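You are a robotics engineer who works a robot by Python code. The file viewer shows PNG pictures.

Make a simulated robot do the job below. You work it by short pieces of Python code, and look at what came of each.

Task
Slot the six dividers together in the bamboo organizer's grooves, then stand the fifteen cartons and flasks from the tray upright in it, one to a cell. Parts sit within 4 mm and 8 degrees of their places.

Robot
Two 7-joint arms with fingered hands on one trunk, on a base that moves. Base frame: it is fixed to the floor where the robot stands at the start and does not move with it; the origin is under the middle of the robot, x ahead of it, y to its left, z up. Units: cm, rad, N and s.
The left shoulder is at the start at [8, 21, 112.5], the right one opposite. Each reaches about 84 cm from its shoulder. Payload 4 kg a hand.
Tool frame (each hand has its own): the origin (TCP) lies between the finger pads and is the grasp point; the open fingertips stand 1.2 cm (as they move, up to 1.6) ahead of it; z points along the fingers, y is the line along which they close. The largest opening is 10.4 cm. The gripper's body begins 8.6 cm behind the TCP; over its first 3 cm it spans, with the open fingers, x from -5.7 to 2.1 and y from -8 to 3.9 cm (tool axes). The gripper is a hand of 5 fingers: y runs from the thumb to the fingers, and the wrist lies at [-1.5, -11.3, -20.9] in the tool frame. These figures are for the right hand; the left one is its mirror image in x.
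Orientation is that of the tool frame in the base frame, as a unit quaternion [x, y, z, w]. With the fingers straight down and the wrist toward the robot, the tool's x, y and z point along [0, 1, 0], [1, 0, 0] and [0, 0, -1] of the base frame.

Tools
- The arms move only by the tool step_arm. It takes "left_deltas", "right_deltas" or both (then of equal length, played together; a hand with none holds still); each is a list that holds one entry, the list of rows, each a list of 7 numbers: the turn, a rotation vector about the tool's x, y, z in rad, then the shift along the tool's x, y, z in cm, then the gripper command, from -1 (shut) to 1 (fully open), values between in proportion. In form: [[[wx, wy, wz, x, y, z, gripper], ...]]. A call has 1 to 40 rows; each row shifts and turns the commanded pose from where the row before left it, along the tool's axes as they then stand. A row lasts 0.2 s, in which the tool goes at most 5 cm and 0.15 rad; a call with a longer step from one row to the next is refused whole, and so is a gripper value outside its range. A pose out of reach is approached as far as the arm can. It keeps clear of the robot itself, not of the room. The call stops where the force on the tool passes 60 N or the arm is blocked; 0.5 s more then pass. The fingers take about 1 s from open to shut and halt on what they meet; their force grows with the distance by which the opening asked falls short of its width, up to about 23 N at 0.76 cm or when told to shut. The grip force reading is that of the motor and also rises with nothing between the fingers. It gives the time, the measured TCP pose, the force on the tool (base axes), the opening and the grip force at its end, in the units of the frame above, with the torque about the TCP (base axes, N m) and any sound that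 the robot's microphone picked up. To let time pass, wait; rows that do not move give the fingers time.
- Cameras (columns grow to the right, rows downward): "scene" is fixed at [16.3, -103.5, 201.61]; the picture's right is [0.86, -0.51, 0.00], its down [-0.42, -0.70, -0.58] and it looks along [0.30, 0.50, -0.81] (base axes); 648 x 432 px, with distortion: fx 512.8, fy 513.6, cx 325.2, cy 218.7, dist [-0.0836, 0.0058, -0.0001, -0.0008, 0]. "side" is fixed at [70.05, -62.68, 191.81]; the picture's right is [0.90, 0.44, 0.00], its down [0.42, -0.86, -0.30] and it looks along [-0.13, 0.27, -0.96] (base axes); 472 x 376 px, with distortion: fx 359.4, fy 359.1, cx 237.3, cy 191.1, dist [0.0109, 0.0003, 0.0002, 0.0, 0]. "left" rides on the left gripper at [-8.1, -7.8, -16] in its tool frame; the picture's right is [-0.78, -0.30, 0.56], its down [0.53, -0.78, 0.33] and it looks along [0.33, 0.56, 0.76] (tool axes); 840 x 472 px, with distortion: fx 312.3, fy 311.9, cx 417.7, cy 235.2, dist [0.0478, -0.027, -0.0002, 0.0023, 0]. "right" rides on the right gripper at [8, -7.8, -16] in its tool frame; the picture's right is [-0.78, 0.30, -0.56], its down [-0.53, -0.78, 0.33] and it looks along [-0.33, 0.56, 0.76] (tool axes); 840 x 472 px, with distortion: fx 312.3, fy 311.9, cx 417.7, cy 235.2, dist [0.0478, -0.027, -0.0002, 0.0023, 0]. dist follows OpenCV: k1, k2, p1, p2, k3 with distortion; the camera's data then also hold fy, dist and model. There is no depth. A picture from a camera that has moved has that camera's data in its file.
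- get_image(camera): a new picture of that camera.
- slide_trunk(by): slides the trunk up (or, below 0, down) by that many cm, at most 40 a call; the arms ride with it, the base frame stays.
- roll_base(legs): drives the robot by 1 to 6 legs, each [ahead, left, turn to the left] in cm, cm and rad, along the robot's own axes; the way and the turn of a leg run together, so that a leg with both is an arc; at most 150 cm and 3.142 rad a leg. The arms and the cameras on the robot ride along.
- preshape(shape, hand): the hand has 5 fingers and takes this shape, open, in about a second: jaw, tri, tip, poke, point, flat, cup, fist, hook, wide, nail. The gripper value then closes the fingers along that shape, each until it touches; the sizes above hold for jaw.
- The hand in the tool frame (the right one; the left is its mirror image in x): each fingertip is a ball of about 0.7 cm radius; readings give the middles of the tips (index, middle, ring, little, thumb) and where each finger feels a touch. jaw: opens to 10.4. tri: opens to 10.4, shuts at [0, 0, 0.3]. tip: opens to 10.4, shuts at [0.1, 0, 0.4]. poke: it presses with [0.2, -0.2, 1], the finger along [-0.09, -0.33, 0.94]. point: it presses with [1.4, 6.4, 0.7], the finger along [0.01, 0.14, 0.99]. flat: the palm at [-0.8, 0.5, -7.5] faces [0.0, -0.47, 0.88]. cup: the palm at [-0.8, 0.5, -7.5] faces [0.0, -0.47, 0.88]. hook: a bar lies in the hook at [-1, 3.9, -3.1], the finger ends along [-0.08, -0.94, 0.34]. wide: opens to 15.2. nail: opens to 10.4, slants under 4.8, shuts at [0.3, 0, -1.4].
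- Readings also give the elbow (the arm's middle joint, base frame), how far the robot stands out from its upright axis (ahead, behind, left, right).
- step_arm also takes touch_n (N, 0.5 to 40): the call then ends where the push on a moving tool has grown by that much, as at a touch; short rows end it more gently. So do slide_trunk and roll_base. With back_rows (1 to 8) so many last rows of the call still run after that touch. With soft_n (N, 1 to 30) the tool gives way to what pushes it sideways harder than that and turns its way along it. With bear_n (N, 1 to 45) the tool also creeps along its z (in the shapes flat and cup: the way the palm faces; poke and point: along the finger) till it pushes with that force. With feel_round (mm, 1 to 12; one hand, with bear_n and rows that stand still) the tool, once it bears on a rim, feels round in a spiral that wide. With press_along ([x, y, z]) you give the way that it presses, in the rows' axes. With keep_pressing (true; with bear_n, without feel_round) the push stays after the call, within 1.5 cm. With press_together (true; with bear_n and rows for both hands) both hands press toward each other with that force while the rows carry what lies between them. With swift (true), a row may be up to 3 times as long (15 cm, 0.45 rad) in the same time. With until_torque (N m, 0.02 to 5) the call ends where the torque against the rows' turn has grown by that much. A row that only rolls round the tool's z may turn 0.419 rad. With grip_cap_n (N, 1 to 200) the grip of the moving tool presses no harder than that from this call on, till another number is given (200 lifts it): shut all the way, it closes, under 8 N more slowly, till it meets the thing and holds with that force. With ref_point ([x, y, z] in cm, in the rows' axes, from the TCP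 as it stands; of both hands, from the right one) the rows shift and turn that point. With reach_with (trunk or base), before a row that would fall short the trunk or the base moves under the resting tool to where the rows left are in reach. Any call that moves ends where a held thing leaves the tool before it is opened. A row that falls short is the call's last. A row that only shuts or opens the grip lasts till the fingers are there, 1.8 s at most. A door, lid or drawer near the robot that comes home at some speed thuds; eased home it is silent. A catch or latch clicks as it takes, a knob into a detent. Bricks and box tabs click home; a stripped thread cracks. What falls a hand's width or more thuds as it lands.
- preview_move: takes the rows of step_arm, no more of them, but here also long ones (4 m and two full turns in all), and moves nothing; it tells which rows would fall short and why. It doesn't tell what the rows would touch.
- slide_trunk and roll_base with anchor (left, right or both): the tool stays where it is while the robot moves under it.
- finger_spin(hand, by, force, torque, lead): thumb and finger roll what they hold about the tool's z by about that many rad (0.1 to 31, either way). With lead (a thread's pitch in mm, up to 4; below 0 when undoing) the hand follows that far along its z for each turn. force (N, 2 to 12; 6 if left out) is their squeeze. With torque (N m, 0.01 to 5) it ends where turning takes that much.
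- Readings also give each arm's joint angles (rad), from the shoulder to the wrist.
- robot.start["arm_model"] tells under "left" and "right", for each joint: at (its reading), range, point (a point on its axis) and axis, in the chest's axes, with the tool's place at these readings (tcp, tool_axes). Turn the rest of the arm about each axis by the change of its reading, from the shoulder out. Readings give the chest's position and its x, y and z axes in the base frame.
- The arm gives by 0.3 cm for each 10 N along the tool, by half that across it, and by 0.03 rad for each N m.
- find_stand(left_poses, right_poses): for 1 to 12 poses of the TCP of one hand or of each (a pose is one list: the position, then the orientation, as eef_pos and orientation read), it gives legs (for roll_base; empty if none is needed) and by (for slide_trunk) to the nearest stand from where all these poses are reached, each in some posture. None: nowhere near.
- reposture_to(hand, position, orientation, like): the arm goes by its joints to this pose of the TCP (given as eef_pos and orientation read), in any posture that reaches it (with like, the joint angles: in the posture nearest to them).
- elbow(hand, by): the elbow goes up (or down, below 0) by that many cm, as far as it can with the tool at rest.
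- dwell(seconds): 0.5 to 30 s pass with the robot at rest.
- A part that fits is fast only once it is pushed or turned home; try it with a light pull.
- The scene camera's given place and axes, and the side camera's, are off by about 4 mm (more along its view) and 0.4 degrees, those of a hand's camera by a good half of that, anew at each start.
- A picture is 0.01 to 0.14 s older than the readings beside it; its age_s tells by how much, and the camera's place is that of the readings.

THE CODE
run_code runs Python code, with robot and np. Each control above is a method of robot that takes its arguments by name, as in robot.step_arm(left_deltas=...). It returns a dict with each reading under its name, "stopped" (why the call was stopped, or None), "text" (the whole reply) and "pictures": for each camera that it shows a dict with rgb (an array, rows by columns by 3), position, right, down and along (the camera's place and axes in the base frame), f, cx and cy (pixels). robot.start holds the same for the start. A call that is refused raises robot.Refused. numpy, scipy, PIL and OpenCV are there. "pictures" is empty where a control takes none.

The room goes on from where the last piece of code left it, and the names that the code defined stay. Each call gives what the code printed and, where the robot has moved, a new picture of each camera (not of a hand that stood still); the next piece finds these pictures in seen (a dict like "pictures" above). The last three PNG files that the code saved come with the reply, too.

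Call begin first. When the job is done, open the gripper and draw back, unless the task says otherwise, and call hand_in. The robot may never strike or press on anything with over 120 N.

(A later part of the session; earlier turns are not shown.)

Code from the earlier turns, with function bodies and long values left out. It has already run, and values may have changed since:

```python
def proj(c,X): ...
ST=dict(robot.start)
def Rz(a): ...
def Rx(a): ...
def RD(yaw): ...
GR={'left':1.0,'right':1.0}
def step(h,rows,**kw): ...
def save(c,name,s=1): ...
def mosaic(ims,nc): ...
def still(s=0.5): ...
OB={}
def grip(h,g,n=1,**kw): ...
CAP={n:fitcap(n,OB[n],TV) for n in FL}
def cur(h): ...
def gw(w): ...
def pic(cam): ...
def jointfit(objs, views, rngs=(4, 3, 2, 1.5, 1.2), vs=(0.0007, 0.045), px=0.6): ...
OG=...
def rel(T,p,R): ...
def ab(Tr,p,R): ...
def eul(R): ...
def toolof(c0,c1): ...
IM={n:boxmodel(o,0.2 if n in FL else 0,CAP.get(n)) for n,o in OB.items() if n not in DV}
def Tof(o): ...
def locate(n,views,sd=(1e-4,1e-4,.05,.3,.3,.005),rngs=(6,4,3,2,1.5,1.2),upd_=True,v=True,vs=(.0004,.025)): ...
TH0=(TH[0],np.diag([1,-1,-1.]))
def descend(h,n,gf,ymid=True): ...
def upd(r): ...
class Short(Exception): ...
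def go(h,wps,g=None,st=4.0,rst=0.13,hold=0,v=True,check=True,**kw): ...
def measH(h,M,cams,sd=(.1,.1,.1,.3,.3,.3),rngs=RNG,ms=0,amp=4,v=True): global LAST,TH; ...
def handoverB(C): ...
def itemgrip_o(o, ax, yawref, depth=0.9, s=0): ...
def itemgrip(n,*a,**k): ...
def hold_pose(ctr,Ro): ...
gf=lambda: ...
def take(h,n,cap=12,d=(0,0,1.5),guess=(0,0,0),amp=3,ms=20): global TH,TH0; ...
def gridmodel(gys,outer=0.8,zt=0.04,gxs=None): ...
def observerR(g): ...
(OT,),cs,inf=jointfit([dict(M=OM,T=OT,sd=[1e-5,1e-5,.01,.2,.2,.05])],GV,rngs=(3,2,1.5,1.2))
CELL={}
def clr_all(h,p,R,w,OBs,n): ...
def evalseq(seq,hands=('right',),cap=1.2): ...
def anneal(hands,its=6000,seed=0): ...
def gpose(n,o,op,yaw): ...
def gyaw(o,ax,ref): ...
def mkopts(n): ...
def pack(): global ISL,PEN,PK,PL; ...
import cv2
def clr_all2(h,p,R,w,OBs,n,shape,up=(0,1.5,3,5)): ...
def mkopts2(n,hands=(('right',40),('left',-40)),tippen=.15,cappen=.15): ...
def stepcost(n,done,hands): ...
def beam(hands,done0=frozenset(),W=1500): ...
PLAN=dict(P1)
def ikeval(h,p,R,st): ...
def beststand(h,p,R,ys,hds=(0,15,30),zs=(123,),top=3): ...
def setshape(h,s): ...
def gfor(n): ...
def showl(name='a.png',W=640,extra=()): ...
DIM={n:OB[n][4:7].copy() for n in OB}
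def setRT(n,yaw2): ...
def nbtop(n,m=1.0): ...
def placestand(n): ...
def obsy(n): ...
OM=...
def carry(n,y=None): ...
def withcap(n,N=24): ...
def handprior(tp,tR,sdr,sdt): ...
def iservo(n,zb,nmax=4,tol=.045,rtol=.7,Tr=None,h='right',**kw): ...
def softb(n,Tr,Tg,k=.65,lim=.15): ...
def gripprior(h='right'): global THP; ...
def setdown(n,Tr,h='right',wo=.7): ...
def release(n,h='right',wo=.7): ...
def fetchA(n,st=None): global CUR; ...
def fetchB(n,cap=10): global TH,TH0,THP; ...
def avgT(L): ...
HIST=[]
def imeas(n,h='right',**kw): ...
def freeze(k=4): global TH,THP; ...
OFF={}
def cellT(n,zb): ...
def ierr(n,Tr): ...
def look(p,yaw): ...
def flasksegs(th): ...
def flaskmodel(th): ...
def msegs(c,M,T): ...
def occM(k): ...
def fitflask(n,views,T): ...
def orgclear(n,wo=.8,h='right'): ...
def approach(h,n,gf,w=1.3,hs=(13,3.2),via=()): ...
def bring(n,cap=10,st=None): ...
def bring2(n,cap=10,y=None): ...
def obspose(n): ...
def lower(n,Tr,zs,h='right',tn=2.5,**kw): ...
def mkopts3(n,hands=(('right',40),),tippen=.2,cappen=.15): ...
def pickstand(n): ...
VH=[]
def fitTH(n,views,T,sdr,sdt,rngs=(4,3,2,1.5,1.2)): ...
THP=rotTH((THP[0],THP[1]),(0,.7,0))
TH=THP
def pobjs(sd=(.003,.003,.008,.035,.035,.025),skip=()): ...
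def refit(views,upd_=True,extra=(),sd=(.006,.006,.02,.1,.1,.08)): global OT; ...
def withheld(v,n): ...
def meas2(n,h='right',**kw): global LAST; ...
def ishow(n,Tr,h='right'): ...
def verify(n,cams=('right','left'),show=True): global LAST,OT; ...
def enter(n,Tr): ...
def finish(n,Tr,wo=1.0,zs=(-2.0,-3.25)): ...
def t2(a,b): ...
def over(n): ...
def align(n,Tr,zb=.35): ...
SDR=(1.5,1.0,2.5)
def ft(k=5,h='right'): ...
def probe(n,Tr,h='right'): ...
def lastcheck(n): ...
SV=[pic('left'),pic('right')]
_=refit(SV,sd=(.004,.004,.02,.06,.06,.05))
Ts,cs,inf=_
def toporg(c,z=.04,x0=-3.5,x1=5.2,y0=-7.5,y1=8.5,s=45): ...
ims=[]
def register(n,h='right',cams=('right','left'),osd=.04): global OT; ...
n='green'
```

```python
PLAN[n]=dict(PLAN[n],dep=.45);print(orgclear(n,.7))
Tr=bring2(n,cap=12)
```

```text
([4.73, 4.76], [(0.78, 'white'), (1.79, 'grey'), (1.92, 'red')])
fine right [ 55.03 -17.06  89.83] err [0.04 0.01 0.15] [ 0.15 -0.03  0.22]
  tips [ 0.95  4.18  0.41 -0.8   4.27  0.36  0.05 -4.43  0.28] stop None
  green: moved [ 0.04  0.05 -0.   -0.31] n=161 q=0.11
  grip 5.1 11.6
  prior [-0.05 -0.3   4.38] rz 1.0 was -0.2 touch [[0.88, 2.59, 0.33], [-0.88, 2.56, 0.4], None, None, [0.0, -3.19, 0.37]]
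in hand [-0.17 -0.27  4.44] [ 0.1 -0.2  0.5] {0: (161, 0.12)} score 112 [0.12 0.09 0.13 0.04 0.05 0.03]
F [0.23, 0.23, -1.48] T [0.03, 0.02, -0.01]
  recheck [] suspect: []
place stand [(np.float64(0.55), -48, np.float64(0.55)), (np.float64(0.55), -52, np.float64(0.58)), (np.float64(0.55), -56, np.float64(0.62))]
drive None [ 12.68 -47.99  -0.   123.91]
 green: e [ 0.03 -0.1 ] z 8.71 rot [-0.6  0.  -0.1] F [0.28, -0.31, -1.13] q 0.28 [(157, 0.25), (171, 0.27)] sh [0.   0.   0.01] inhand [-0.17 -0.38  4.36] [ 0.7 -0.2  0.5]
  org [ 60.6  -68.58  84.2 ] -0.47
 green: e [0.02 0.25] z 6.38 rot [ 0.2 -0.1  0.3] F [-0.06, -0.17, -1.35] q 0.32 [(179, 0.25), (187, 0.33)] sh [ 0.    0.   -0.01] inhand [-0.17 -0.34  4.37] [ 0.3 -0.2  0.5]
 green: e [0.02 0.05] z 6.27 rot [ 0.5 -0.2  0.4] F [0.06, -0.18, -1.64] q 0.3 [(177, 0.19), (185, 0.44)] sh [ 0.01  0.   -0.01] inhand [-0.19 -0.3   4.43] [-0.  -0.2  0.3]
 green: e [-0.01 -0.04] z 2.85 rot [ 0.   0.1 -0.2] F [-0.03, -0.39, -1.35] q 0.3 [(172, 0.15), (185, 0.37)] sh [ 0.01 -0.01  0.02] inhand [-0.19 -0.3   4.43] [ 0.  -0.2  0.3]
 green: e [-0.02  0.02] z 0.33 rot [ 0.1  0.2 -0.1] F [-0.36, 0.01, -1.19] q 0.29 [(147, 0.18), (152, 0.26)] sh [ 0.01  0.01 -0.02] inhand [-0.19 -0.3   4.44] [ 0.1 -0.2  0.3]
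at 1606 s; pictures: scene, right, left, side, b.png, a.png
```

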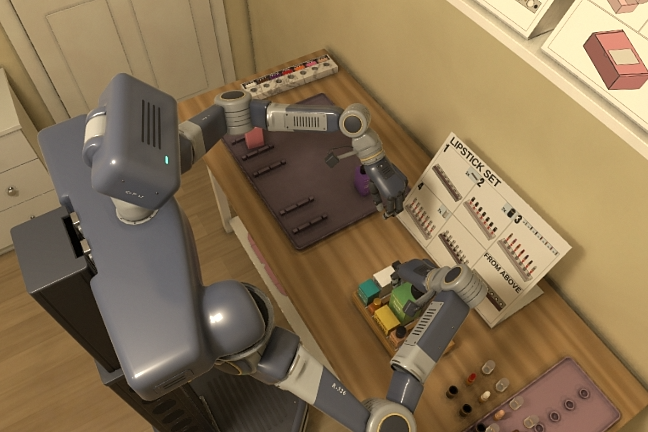

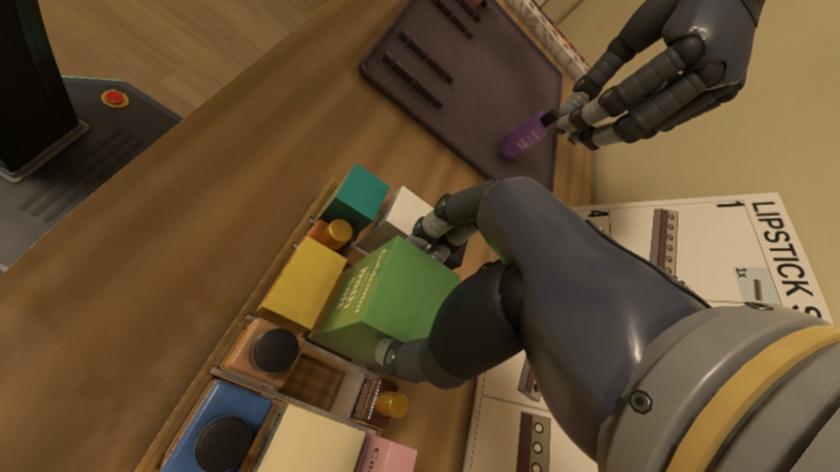

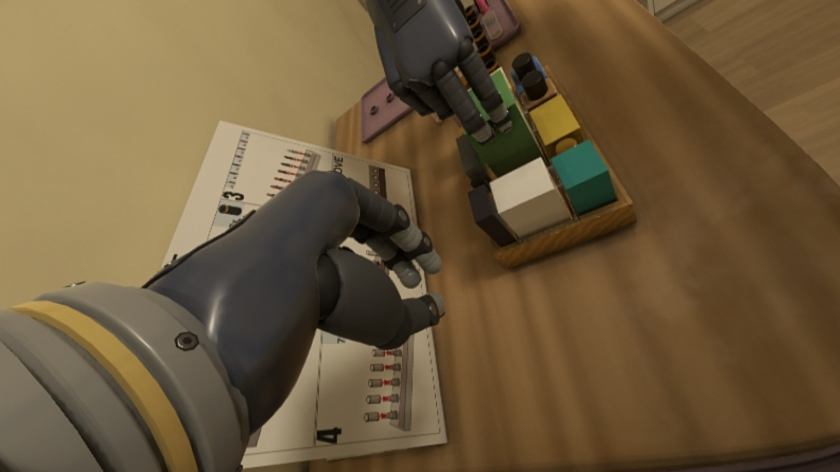

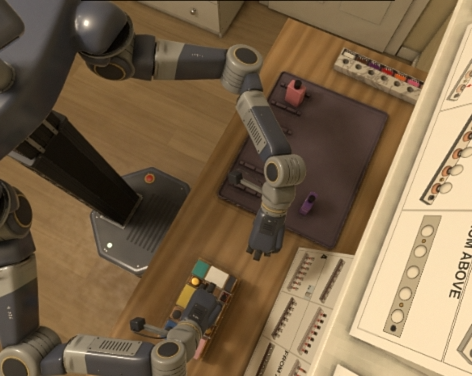

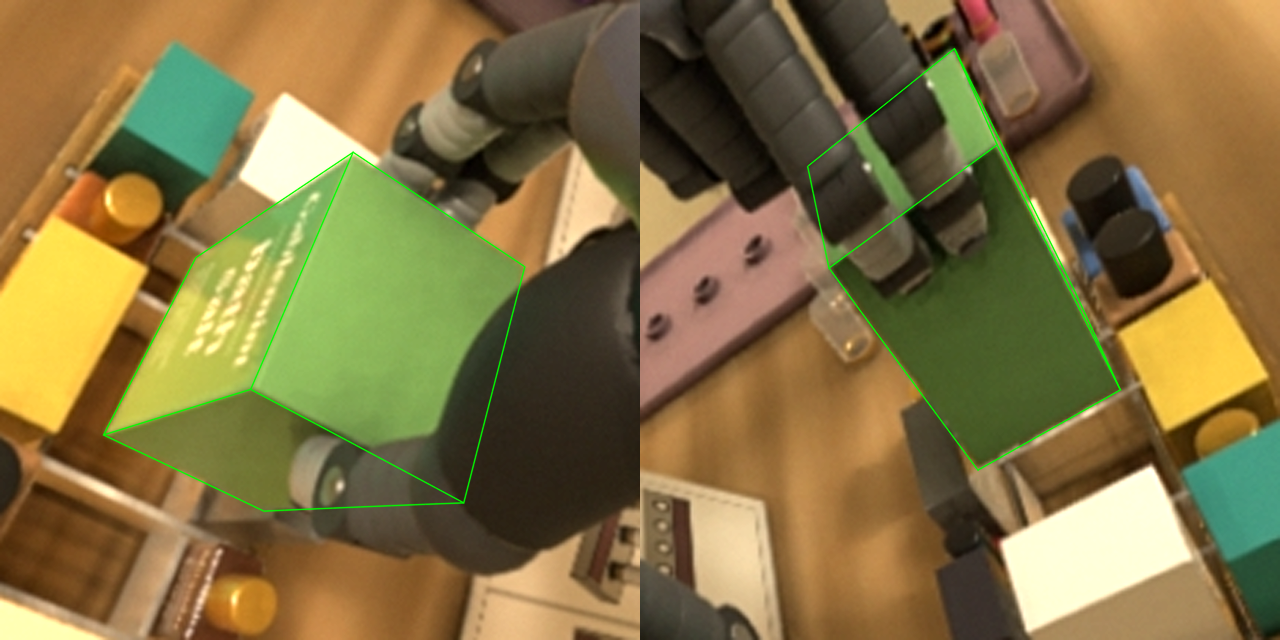

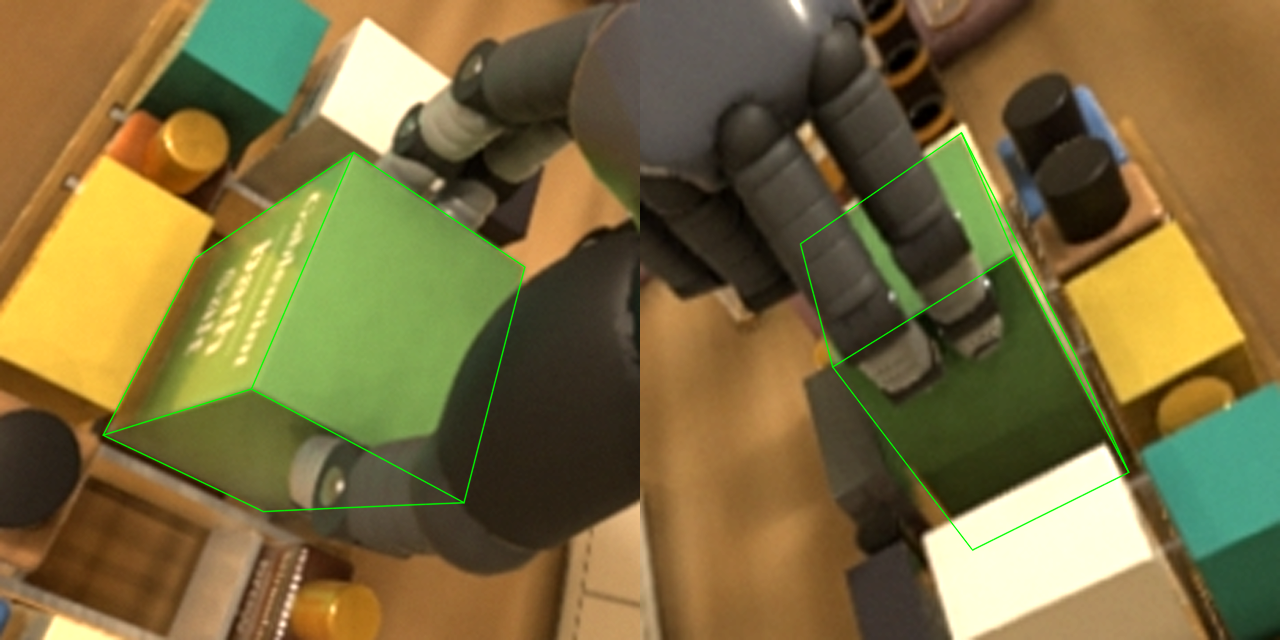

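```python
Tr,ok=enter(n,Tr)
if ok: Tr=finish(n,Tr,wo=.8)
```

```text
green: e [-0.03 -0.03] z -0.59 rot [-0.2 -0.1  0.2] F [0.05, -0.19, -1.41] q 0.29 [(113, 0.21), (120, 0.55)] sh [ 0.01 -0.   -0.01] inhand [-0.19 -0.3   4.43] [ 0.1 -0.2  0.4]
 green: e [ 0.02 -0.04] z -1.96 rot [-0.1  0.2 -0.1] F [-0.18, 0.26, -1.24] q 0.27 [(100, 0.21), (128, 0.22)] sh [ 0.01  0.   -0.02] inhand [-0.2  -0.3   4.43] [ 0.2 -0.1  0.4]
 green: e [-0.06 -0.01] z -3.26 rot [-0.2  0.1 -0.2] F [-0.29, -0.04, -1.0] q 0.27 [(86, 0.25), (93, 0.44)] sh [ 0.02  0.   -0.02] inhand [-0.2  -0.3   4.44] [ 0.2 -0.1  0.4]
  down: stopped in row 4 (right hand): the force on the tool changed by as much as was asked; the commanded pose now lies on the row's line, as far along as the tool got [0.24, -0.01, -0.78]
 green: e [0.04 0.01] z -3.61 rot [-0.1 -0.   0. ] F [0.24, -0.01, -0.78] q 0.27 [(84, 0.24), (92, 0.31)] sh [-0.   -0.   -0.01] inhand [-0.2  -0.3   4.44] [ 0.2 -0.1  0.4]
  opened 5.09 -> 6.57 None [-0.02, 0.05, -0.22]
PLACED green: e [ 0.03 -0.07] z -3.57 rot [-0.2 -0.  -0. ] org [ 60.57 -68.51  84.23] -0.49 {0: (198, 0.34), 1: (212, 0.29), 100: (129, 0.22), 101: (124, 0.2)}
at 1618 s; pictures: scene, right, side, a.png
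```

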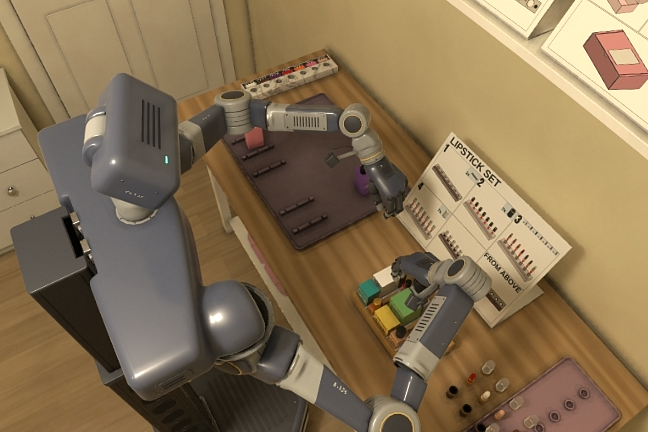

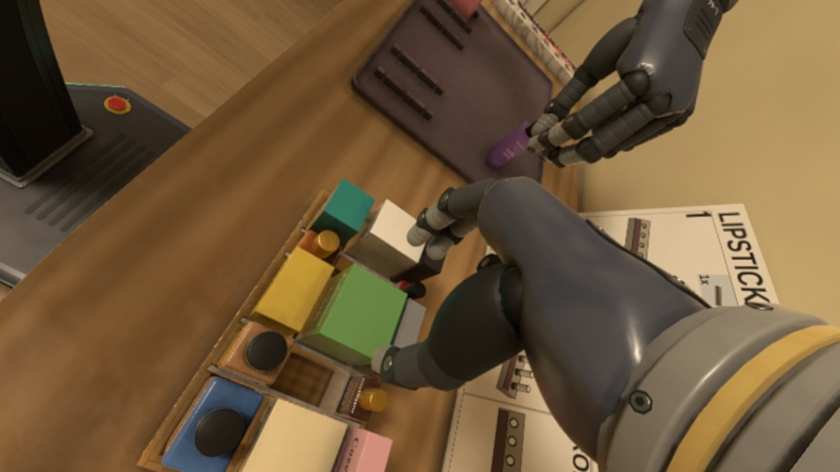

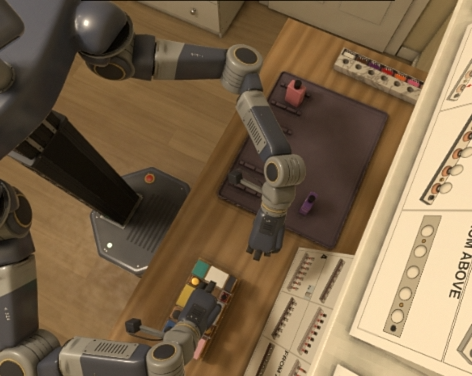

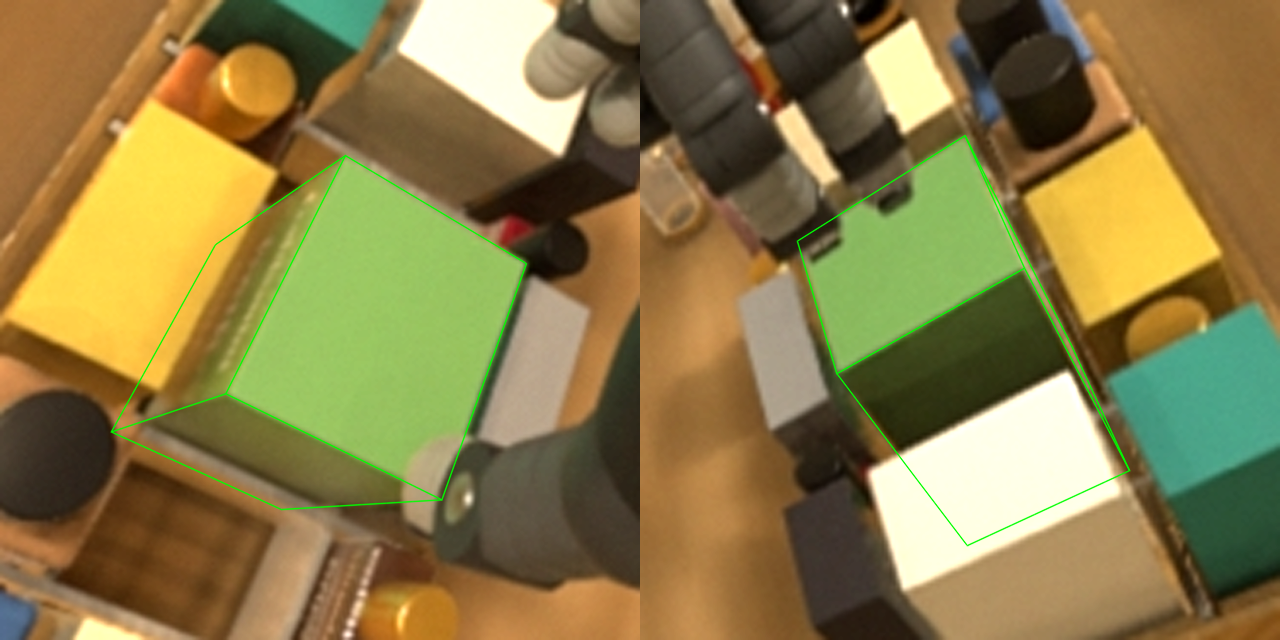

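```python
def gfor(n): return lambda: gpose(n,OB[n],PLAN[n],gyaw(OB[n],PLAN[n]['ax'],PLAN[n]['yaw']-PLAN[n].get('dy',0))+PLAN[n].get('dy',0))
n='rose';base=dict(PLAN[n])
for sh in('tri','tip'):
  for dep in(.3,.55):
    for dy in(0,-8,-12,-16,-22):
        PLAN[n]=dict(base,shape=sh,dep=dep,dy=dy,yaw=base['yaw']+dy,yaw2=base['yaw2']+dy);print(sh,dep,dy,orgclear(n,.8)[1])
PLAN[n]=dict(base,shape='tri',dep=.45,dy=-12,yaw=base['yaw']-12,yaw2=base['yaw2']-12)
p,R=gfor(n)();print(p,eul(R@RD(0).T));print(beststand('right',p,R,[-14,-4,4,10],hds=(-15,0,15),zs=(124,),top=4))
```

```text
tri 0.3 0 [(0.51, 'green'), (0.54, 'pinkbox'), (0.97, 'grey')]
tri 0.3 -8 [(0.16, 'pinkbox'), (0.84, 'green'), (1.18, 'grey')]
tri 0.3 -12 [(0.02, 'pinkbox'), (0.88, 'green'), (1.23, 'tan')]
tri 0.3 -16 [(-0.07, 'pinkbox'), (0.72, 'green'), (1.29, 'tan')]
tri 0.3 -22 [(-0.07, 'pinkbox'), (0.49, 'green'), (1.4, 'tan')]
tri 0.55 0 [(0.47, 'green'), (0.49, 'pinkbox'), (0.85, 'grey')]
tri 0.55 -8 [(0.1, 'pinkbox'), (0.83, 'green'), (1.05, 'tan')]
tri 0.55 -12 [(-0.09, 'pinkbox'), (0.81, 'green'), (1.1, 'tan')]
tri 0.55 -16 [(-0.23, 'pinkbox'), (0.65, 'green'), (1.16, 'tan')]
tri 0.55 -22 [(-0.26, 'pinkbox'), (0.41, 'green'), (1.16, 'cream')]
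tip 0.3 0 [(1.15, 'tan'), (1.31, 'green'), (1.54, 'pinkbox')]
tip 0.3 -8 [(1.04, 'green'), (1.19, 'tan'), (1.2, 'pinkbox')]
tip 0.3 -12 [(0.88, 'green'), (1.02, 'pinkbox'), (1.23, 'tan')]
tip 0.3 -16 [(0.72, 'green'), (0.86, 'pinkbox'), (1.29, 'tan')]
tip 0.3 -22 [(0.49, 'green'), (0.61, 'pinkbox'), (1.4, 'tan')]
tip 0.55 0 [(1.02, 'tan'), (1.24, 'green'), (1.39, 'brown')]
tip 0.55 -8 [(0.98, 'green'), (1.05, 'tan'), (1.19, 'pinkbox')]
tip 0.55 -12 [(0.81, 'green'), (1.0, 'pinkbox'), (1.1, 'tan')]
tip 0.55 -16 [(0.65, 'green'), (0.82, 'pinkbox'), (1.16, 'tan')]
tip 0.55 -22 [(0.41, 'green'), (0.56, 'pinkbox'), (1.28, 'tan')]
[57.367  6.124 90.842] [  0.      0.    -22.416]
[(np.float64(0.36), -14, 0, 124, np.float64(0.36), [-0.6, 1.4, -1.8, 0.9, 1.0, -1.5, 2.0], [46.0, -20.0, 120.0]), (np.float64(0.35), 10, -15, 124, np.float64(0.38), [-0.1, 1.4, -1.9, 1.6, 0.8, -1.5, 1.9], [44.0, -20.0, 120.0]), (np.float64(0.35), -4, -15, 124, np.float64(0.38), [-0.5, 1.4, -1.8, 1.1, 0.9, -1.5, 1.9], [44.0, -20.0, 120.0]), (np.float64(0.34), 4, -15, 124, np.float64(0.37), [-0.3, 1.4, -1.8, 1.4, 0.8, -1.5, 2.0], [45.0, -20.0, 120.0])]
at 1618 s; pictures: none, as the robot has not moved
```

```python
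PLAN['rose']=base
n='purple';PLAN[n]=dict(PLAN[n],dep=.5);print({k:v for k,v in PLAN[n].items() if k not in('pk','pl')},orgclear(n,.8))
fetchA(n);print(ST['right_fingertips'],ST['right_gripper_width'],ST['right_shape'])
```

```text
{'h': 'right', 'ax': 1, 'cap': 1, 'dep': 0.5, 's': 0, 'pitch': 0, 'w': np.float64(1.7968504436242607), 'shape': 'tip', 'yaw': np.float64(84.29464658401616), 'yaw2': np.float64(-0.4580438782450642), 'drop': 0, 'pen': 0.41000000000000003} ([5.11, 5.05], [(0.81, 'black'), (0.83, 'white'), (0.86, 'red')])
purple yaw 84 (np.float64(0.52), np.float64(-27.0), 15, 124, np.float64(0.66), [0.6, 1.2, -1.3, 0.9, 1.6, -1.2, -1.1], [51.0, -55.0, 111.0])
drive None [ 13.03  -26.96   14.897 123.97 ]
right p=[ 76.06 -27.27 103.29] err=[ 0.2   0.04 -0.01] [-0.   0.2  0. ] F=[0.4, -0.4, -0.4] w=3.0 q=[ 0.6  1.3 -1.1  1.   1.6 -1.4 -0.9] elb=[ 53. -56. 117.] stop=None
  recheck ['purple'] suspect: []
  purple: moved [ 0.12  0.06 -0.   -0.27] n=127 q=0.2
  clear []
fine right [ 76.28 -27.25  94.11] err [ 0.09  0.08 -0.04] [ 0.03 -0.13  0.04]
  recheck ['purple'] suspect: []
  purple: moved [-0.17  0.   -0.    0.24] n=117 q=0.17
[[0.09, 2.27, 0.32], [-0.95, -0.39, -4.72], [-2.56, -0.69, -5.47], [-3.58, -0.79, -6.07], [0.05, -2.21, 0.32]] 2.99 tip
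at 1632 s; pictures: scene, right, left, side, c.png
```

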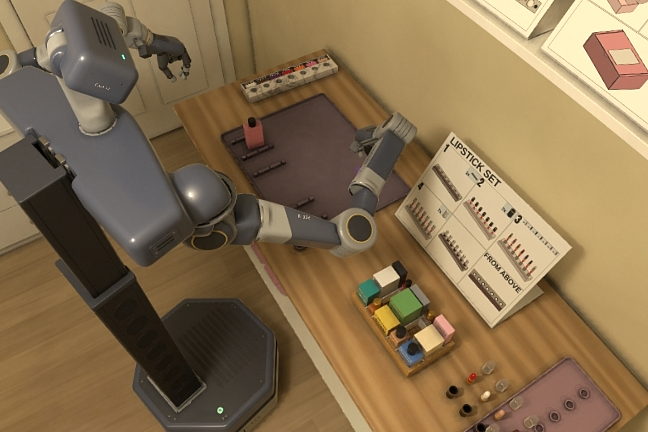

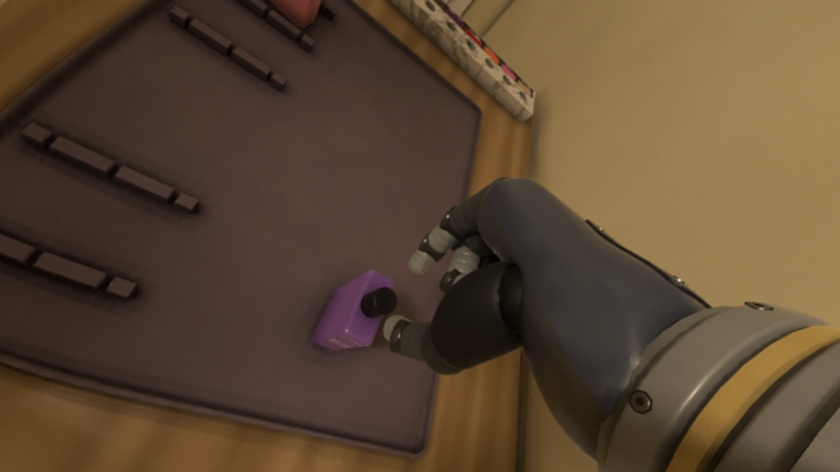

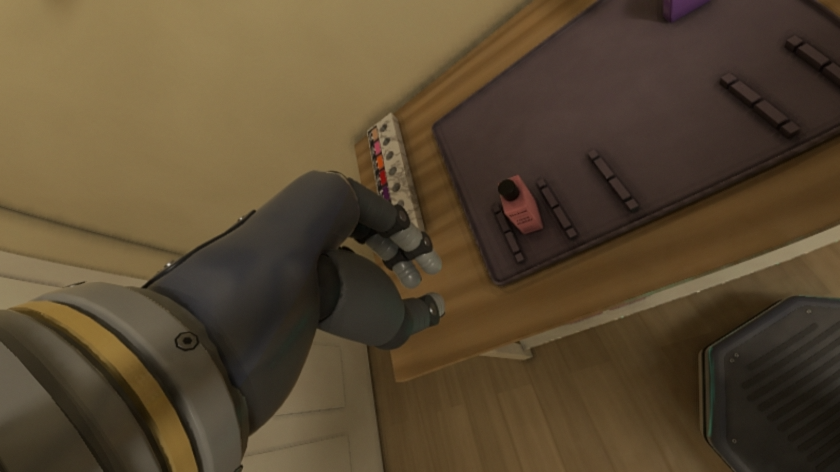

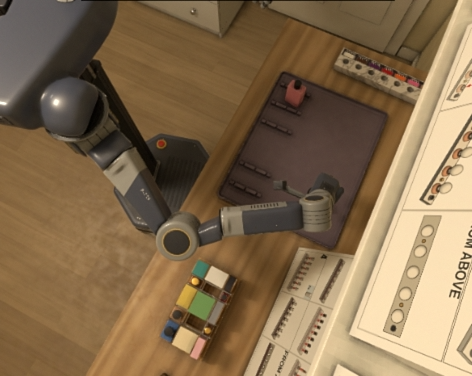

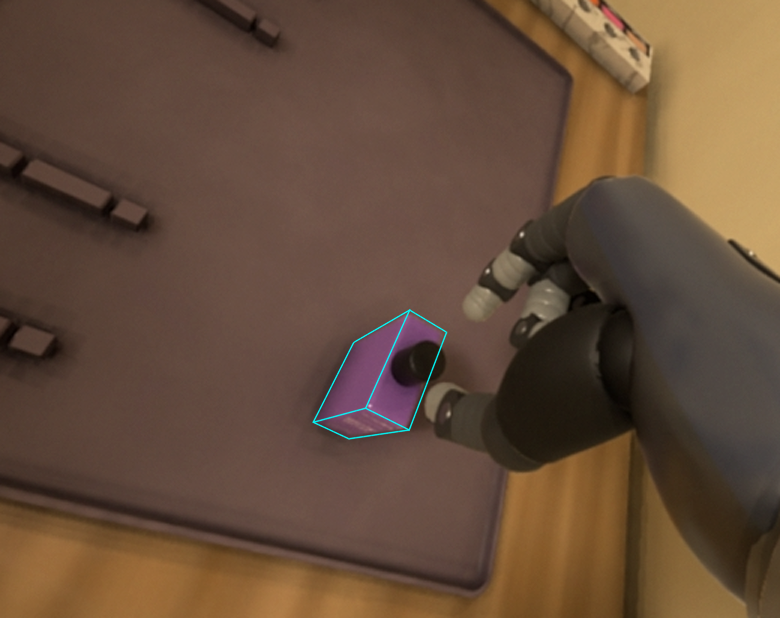

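```python
def capgrip(n,cap=9):
    global TH,TH0,THP
    h='right';descend(h,n,gfor(n));op=PLAN[n]
    for k in range(4):
        still();c=pic(h);locate(n,[c],v=False);T=rel(Tof(OB[n]),c['tp'],c['tR']);ft_=np.array(ST[h+'_fingertips']);hz=DIM[n][2]/2+CAP[n][1]
        top=T[0]+T[1][:,2]*hz;e=top-[.05,-.03,-op['dep']];print('  cap top in tool',top.round(2),'tips',ft_[[0,4]].ravel())
        if np.abs(e[:2]).max()<.06 and abs(e[2])<.12 or k==3: break
        step(h,[[0,0,0,*map(float,e*.8),GR[h]],[0,0,0,0,0,0,GR[h]]])
    p,R=cur(h);TH0=T
    grip(h,-1,4,grip_cap_n=cap);t=ST.get(h+'_touch');print('  grip',ST[h+'_gripper_width'],ST[h+'_grip_force'],t)
    if not t or t[4] is None or t[0] is None: raise Short('no grip')
    go(h,[(p+[0,0,1.5],R)],st=0.4,v=False);still();gripprior();TH=THP
    for k in range(3):
        measH(h,IM[n],(h,),sd=(.05,.05,.08,.15,.15,.06),rngs=(5,4,3,2,1.5,1.2),ms=4,amp=2);still(1.0)
    showl();print('F',ST['right_mean force'],ST['right_touch'])
PLAN[n]=dict(PLAN[n],s=-.05);capgrip(n)
```

```text
fine right [ 76.31 -27.13  90.19] err [-0.05 -0.05  0.09] [-0.24  0.07  0.47]
  tips [ 0.09  2.27  0.32 -0.95 -0.39 -4.72  0.05 -2.21  0.32] stop None
  purple: moved [ 0.16 -0.08 -0.    0.15] n=98 q=0.2
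  cap top in tool [-0.09 -0.11 -0.55] tips [ 0.09  2.27  0.32  0.05 -2.21  0.32]
  cap top in tool [ 0.02  0.02 -0.5 ] tips [ 0.09  2.27  0.32  0.05 -2.21  0.32]
  grip 1.6 9.3 [[0.11, 1.1, 0.41], None, None, None, [0.07, -0.82, 0.26]]
  prior [0.02 0.13 5.66] rz 0 was -0.7 touch [[0.1, 1.08, 0.35], None, None, None, [0.09, -0.78, 0.24]]
in hand [ 0.07 -0.04  5.58] [ 1.6  0.  -0.1] {0: (101, 0.09)} score 71 [0.2  0.18 0.37 0.05 0.05 0.05]
in hand [ 0.1  -0.07  5.5 ] [ 1.4 -0.3  0.2] {0: (104, 0.12)} score 73 [0.19 0.18 0.38 0.05 0.05 0.05]
in hand [ 0.1  -0.07  5.5 ] [ 1.4 -0.2  0.2] {0: (101, 0.11)} score 73 [0.19 0.18 0.39 0.05 0.05 0.05]
F [0.22, -0.1, -0.78] [[0.17, 1.12, 0.38], None, None, None, [0.11, -0.76, 0.33]]
at 1645 s; pictures: scene, right, side, a.png
```

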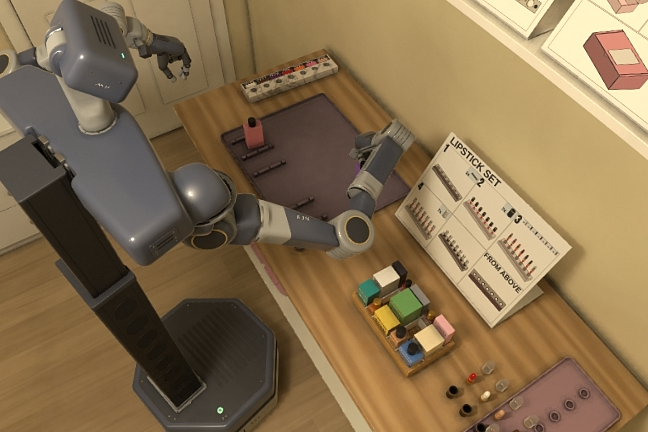

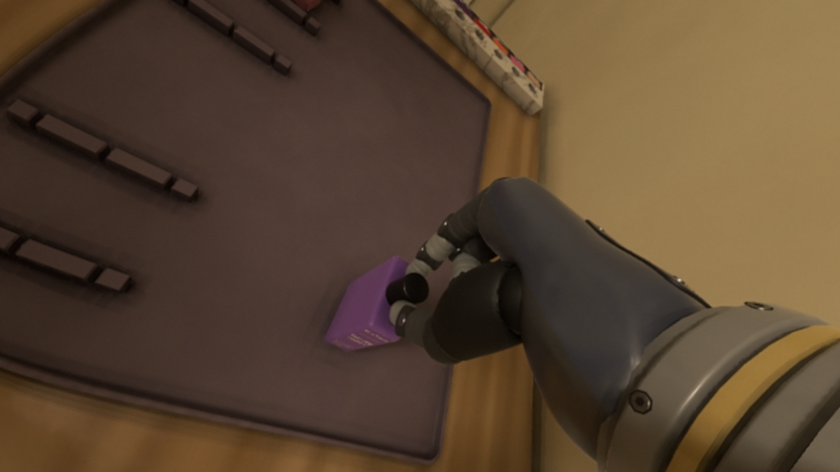

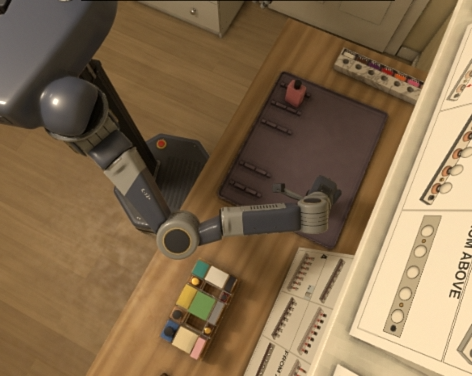

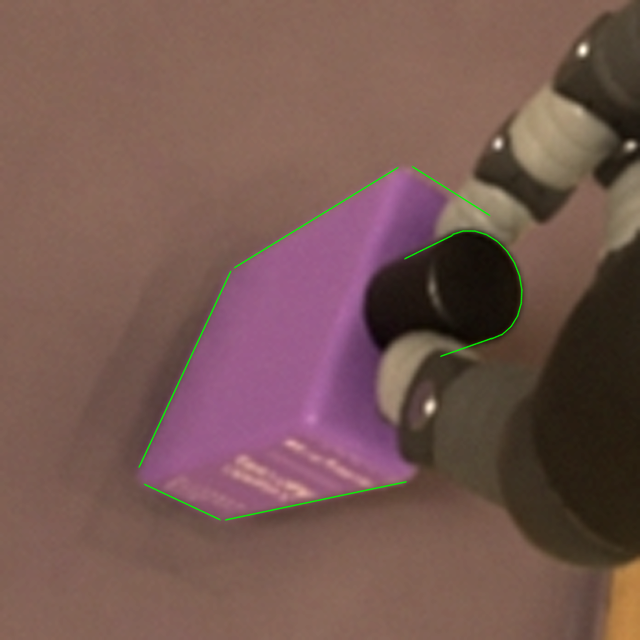

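```python
p,R=cur('right');go('right',[(p+[-4,6,0],Rz(-40)@R)],st=3,rst=.1,v=False);still()
measH('right',IM[n],('right',),sd=(.05,.05,.08,.15,.15,.06),rngs=(5,4,3,2,1.5,1.2),ms=4,amp=2);print(ST['right_touch'],ST['right_gripper_width'])
go('right',[(p+[-6,-2,0],Rz(-60)@R)],st=3,rst=.1,v=False);still()
measH('right',IM[n],('right',),sd=(.05,.05,.08,.15,.15,.06),rngs=(5,4,3,2,1.5,1.2),ms=4,amp=2);print(ST['right_touch'],ST['right_gripper_width']);showl()
```

```text
in hand [ 0.07 -0.04  5.58] [ 0.8 -0.4 -0.3] {0: (100, 0.13)} score 61 [0.14 0.25 0.46 0.05 0.05 0.05]
[[0.14, 1.11, 0.38], None, None, None, [0.13, -0.84, 0.29]] 1.54
in hand [0.14 0.03 5.57] [-0.1 -0.2  1.1] {0: (98, 0.09)} score 67 [0.12 0.23 0.42 0.05 0.05 0.05]
[[0.12, 1.06, 0.34], None, None, None, [0.24, -0.87, 0.23]] 1.43
at 1649 s; pictures: scene, right, side, a.png
```

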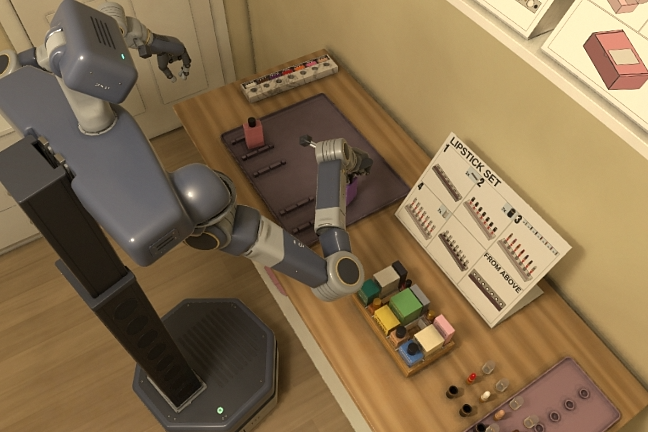

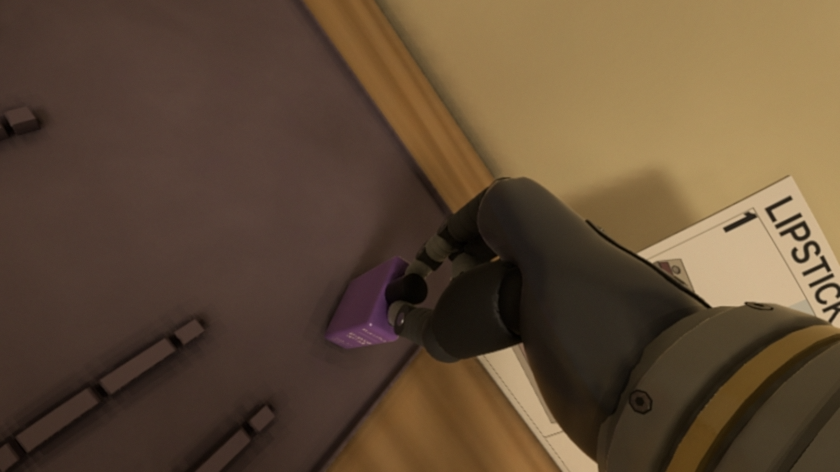

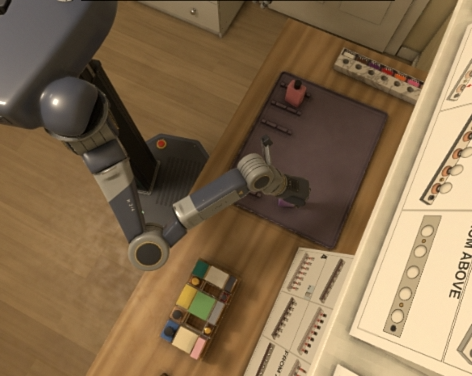

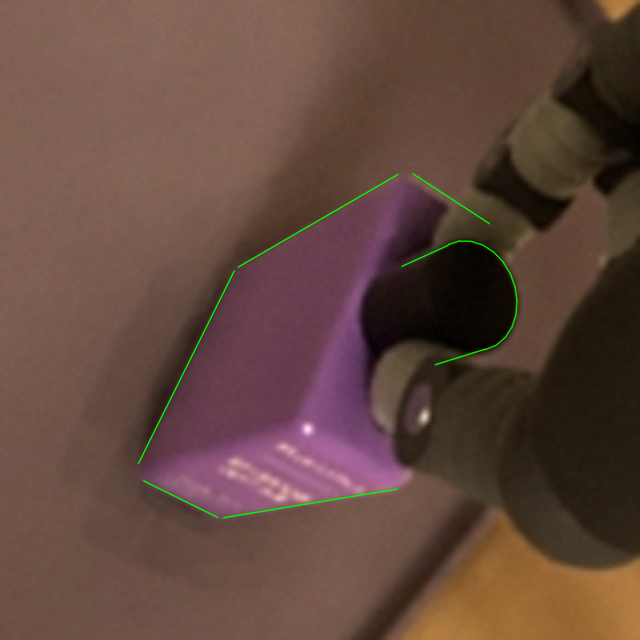

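```python
def captop(): return (TH[0]+TH[1][:,2]*(DIM[n][2]/2+CAP[n][1])).round(2)
p,R=cur('right')
for k in range(5):
    go('right',[(p+[0,3*((k+1)%2),0],Rz(-10*((k+1)%2))@R)],st=1,rst=.05,v=False);still(3)
    measH('right',IM[n],('right',),sd=(.05,.05,.08,.15,.15,.04),rngs=(4,3,2,1.5,1.2),ms=2,amp=1,v=False)
    t=ST['right_touch'];print(captop(),eul(TH[1]@TH0[1].T).round(1),t[0],t[4],np.array(ST['right_fingertips'])[[0,4]].ravel(),ST['right_gripper_width'])
    if abs(captop()[0])>.5: break
```

```text
[ 0.14  0.06 -0.59] [ 0.4 -0.2 -0.4] [0.11, 1.02, 0.35] [0.13, -0.89, 0.26] [ 0.    1.52  0.34 -0.04 -1.4   0.22] 1.47
[ 0.16 -0.05 -0.6 ] [-2.3 -0.1 -0.2] [0.08, 1.0, 0.28] [0.1, -0.86, 0.27] [ 0.04  1.39  0.33 -0.01 -1.49  0.3 ] 1.62
[ 0.21  0.03 -0.6 ] [-0.7  0.1  0.5] [0.14, 1.15, 0.36] [0.2, -0.85, 0.34] [ 0.03  1.45  0.36  0.19 -1.32  0.29] 1.56
[ 0.2   0.03 -0.6 ] [-0.7  0.2  0.5] [0.08, 1.1, 0.35] [0.22, -0.86, 0.26] [ 0.03  1.45  0.36  0.19 -1.32  0.29] 1.56
[ 0.13  0.07 -0.52] [0.1 0.2 1.1] [0.07, 0.94, 0.46] [0.26, -0.91, 0.26] [ 0.03  1.55  0.39  0.08 -1.42  0.33] 1.66
at 1670 s; pictures: scene, right, side
```

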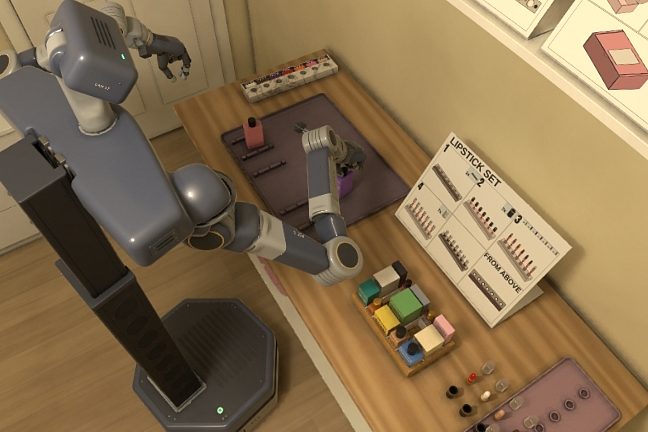

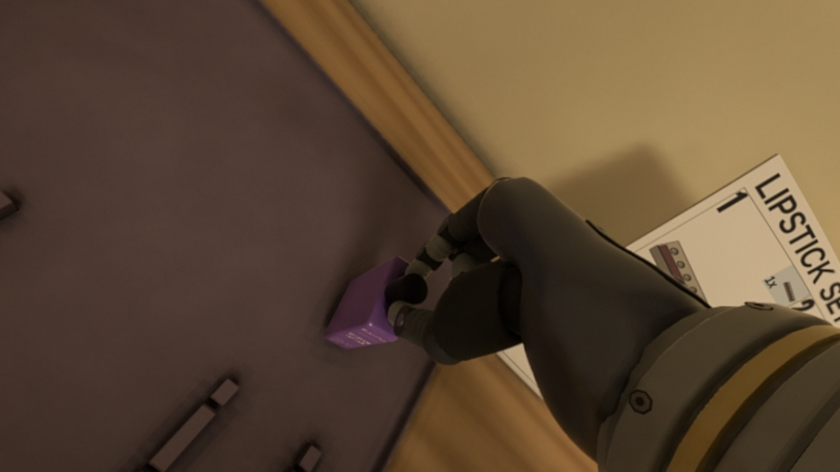

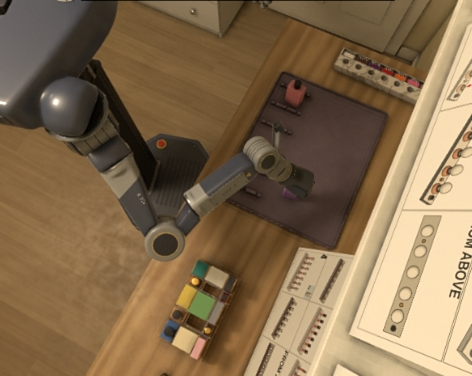

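```python
p,R=cur('right');zb=(p+R@TH[0])[2]-DIM[n][2]/2-80.5;print('bottom over tray',zb)
go('right',[(p-[0,0,zb-.35],R)],st=.4,v=False,touch_n=2)
grip('right',gw(1.15),4,grip_cap_n=200);print(ST['right_grip_force'],ST['right_gripper_width'],ST['right_touch'])
p,R=cur('right')
for k in range(6):
    go('right',[(p+[0,2*((k+1)%2),0],Rz(-6*((k+1)%2))@R)],st=1,rst=.05,v=False);still(1)
    measH('right',IM[n],('right',),sd=(.05,.05,.08,.15,.15,.04),rngs=(4,3,2,1.5,1.2),ms=2,amp=1,v=False)
    t=ST['right_touch'];print(captop(),eul(TH[1]@TH0[1].T).round(1),t[0],t[4],np.array(ST['right_fingertips'])[[0,4]].ravel(),ST['right_grip_force'])
    if abs(captop()[0])>.5: break
```

```text
bottom over tray 1.2752678626015808
12.0 1.51 [[0.06, 1.02, 0.39], None, None, None, [0.07, -0.9, 0.22]]
[ 0.22 -0.05 -0.67] [-1.  -0.5  0.2] [0.08, 1.03, 0.3] [0.03, -0.87, 0.33] [ 0.05  1.43  0.24 -0.05 -1.47  0.34] 11.7
[ 0.2  -0.04 -0.64] [-1.  -0.5 -0.1] [0.21, 1.03, 0.31] [0.11, -0.94, 0.37] [ 0.05  1.43  0.24 -0.05 -1.47  0.34] 12.1
[ 0.19 -0.02 -0.62] [-0.9 -0.4  0. ] [0.17, 0.94, 0.28] [0.05, -0.86, 0.22] [ 0.05  1.43  0.24 -0.05 -1.47  0.34] 11.6
[ 0.2 -0.  -0.6] [-0.8 -0.6 -0.2] [0.08, 0.98, 0.37] [0.14, -0.89, 0.32] [ 0.05  1.43  0.24 -0.05 -1.47  0.34] 11.4
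[ 0.16  0.03 -0.53] [-0.7 -0.4 -0.2] [0.13, 0.99, 0.3] [0.12, -0.88, 0.23] [ 0.05  1.43  0.24 -0.05 -1.47  0.34] 11.6
[ 0.18  0.08 -0.56] [-1.  -0.1  1. ] [0.05, 1.17, 0.38] [0.21, -0.82, 0.21] [ 0.01  1.49  0.27  0.05 -1.35  0.3 ] 15.0
at 1684 s; pictures: scene, right, side
```

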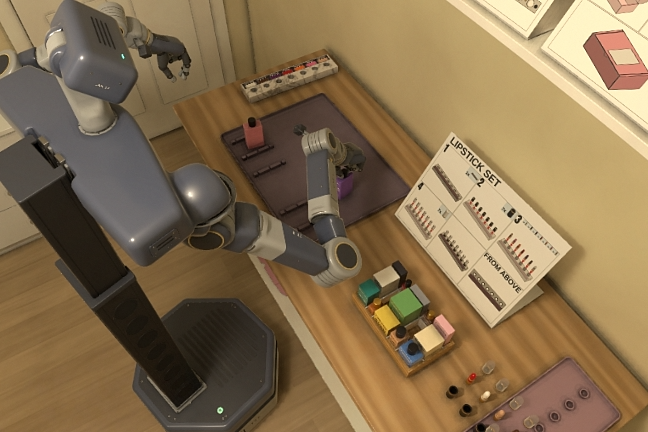

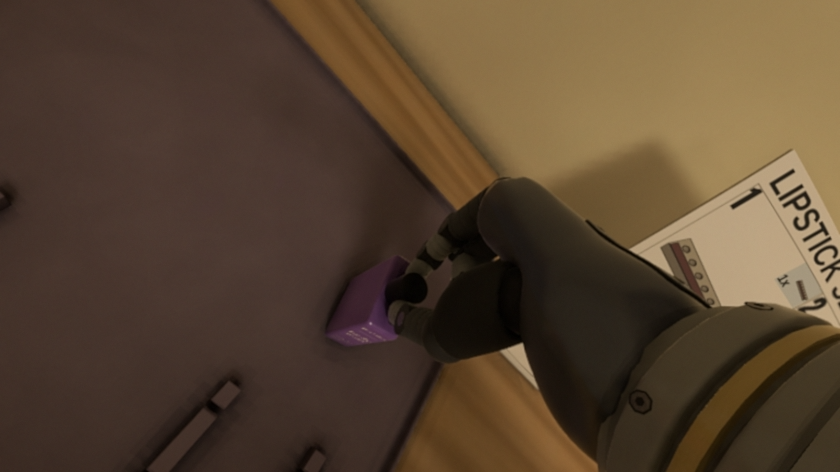

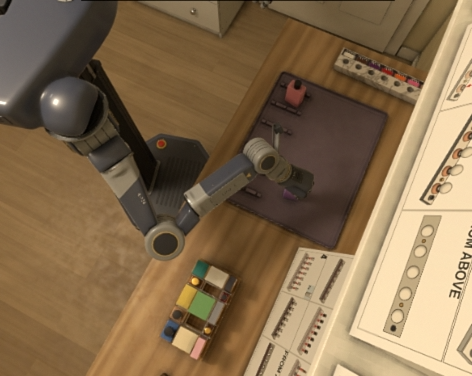

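```python
grip('right',-1,3,grip_cap_n=10.5);print(ST['right_grip_force'],ST['right_touch'])
TIPS=[None]
def tips(): return np.array(ST['right_fingertips'])[[0,1,4]].ravel()
def imeas(n,h='right',**kw):
    global THP
    still();t=tips()
    if TIPS[0] is not None and np.abs(t-TIPS[0]).max()>.015:
        print('   (fingers stepped)');VH.clear()
        if kw.get('sdr',SDR)[0]<1.4: kw=dict(kw,sdr=(1.5,.7,1.2),sdt=(.07,.07,.04),ms=4,amp=1.0)
        Tr=meas2(n,h,**kw);THP=TH if kw.get('sdr') else THP
    else: Tr=meas2(n,h,**kw)
    TIPS[0]=t;ishow(n,Tr,h);HIST.append(TH);return Tr
THP=(np.array([.12,0.0,5.6]),TH0[1]);SDR=(2.0,1.2,2.5);SDT=(.1,.1,.06)
Tr=carry(n);print(captop(),ST['right_touch'])
Tr=iservo(n,nbtop(n)+.6,Tr=Tr,nmax=3,tol=.08,rtol=.7);showl()
```

```text
10.8 [[0.16, 1.09, 0.41], None, None, None, [0.18, -0.86, 0.31]]
place stand [(np.float64(0.51), -40, np.float64(0.51)), (np.float64(0.5), -44, np.float64(0.5)), (np.float64(0.49), -48, np.float64(0.49))]
drive None [ 13.27  -39.95   -0.229 123.96 ]
 purple: e [-0.26 -0.  ] z 9.38 rot [ 0.2  1.5 -1.2] F [-0.06, 0.03, -0.97] q 0.29 [(99, 0.23), (105, 0.34)] sh [-0.   -0.01 -0.  ] inhand [ 0.25 -0.04  5.59] [0.6 0.5 2.1]
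  org [ 60.57 -68.55  84.23] -0.53
[ 0.21  0.04 -0.56] [[0.17, 1.0, 0.33], None, None, None, [0.26, -0.84, 0.28]]
 purple: e [-0.19  0.15] z 6.87 rot [ 0.3  0.3 -0. ] F [-0.15, -0.15, -0.84] q 0.33 [(101, 0.22), (101, 0.35)] sh [-0.    0.   -0.01] inhand [ 0.26 -0.04  5.61] [0.6 0.6 2.1]
 purple: e [ 0.11 -0.04] z 7.00 rot [-0.1 -0.3  1.1] F [0.02, -0.28, -0.85] q 0.39 [(102, 0.22), (104, 0.59)] sh [ 0.02 -0.01 -0.04] inhand [ 0.22 -0.01  5.63] [0.4 0.4 1.2]
 purple: e [0.   0.01] z 7.00 rot [-0.1 -0.1 -0.1] F [-0.25, 0.25, -0.76] q 0.34 [(105, 0.29), (94, 0.48)] sh [ 0.01 -0.01 -0.04] inhand [ 0.23 -0.02  5.62] [0.5 0.4 1.3]
at 1703 s; pictures: scene, right, left, side, a.png
```

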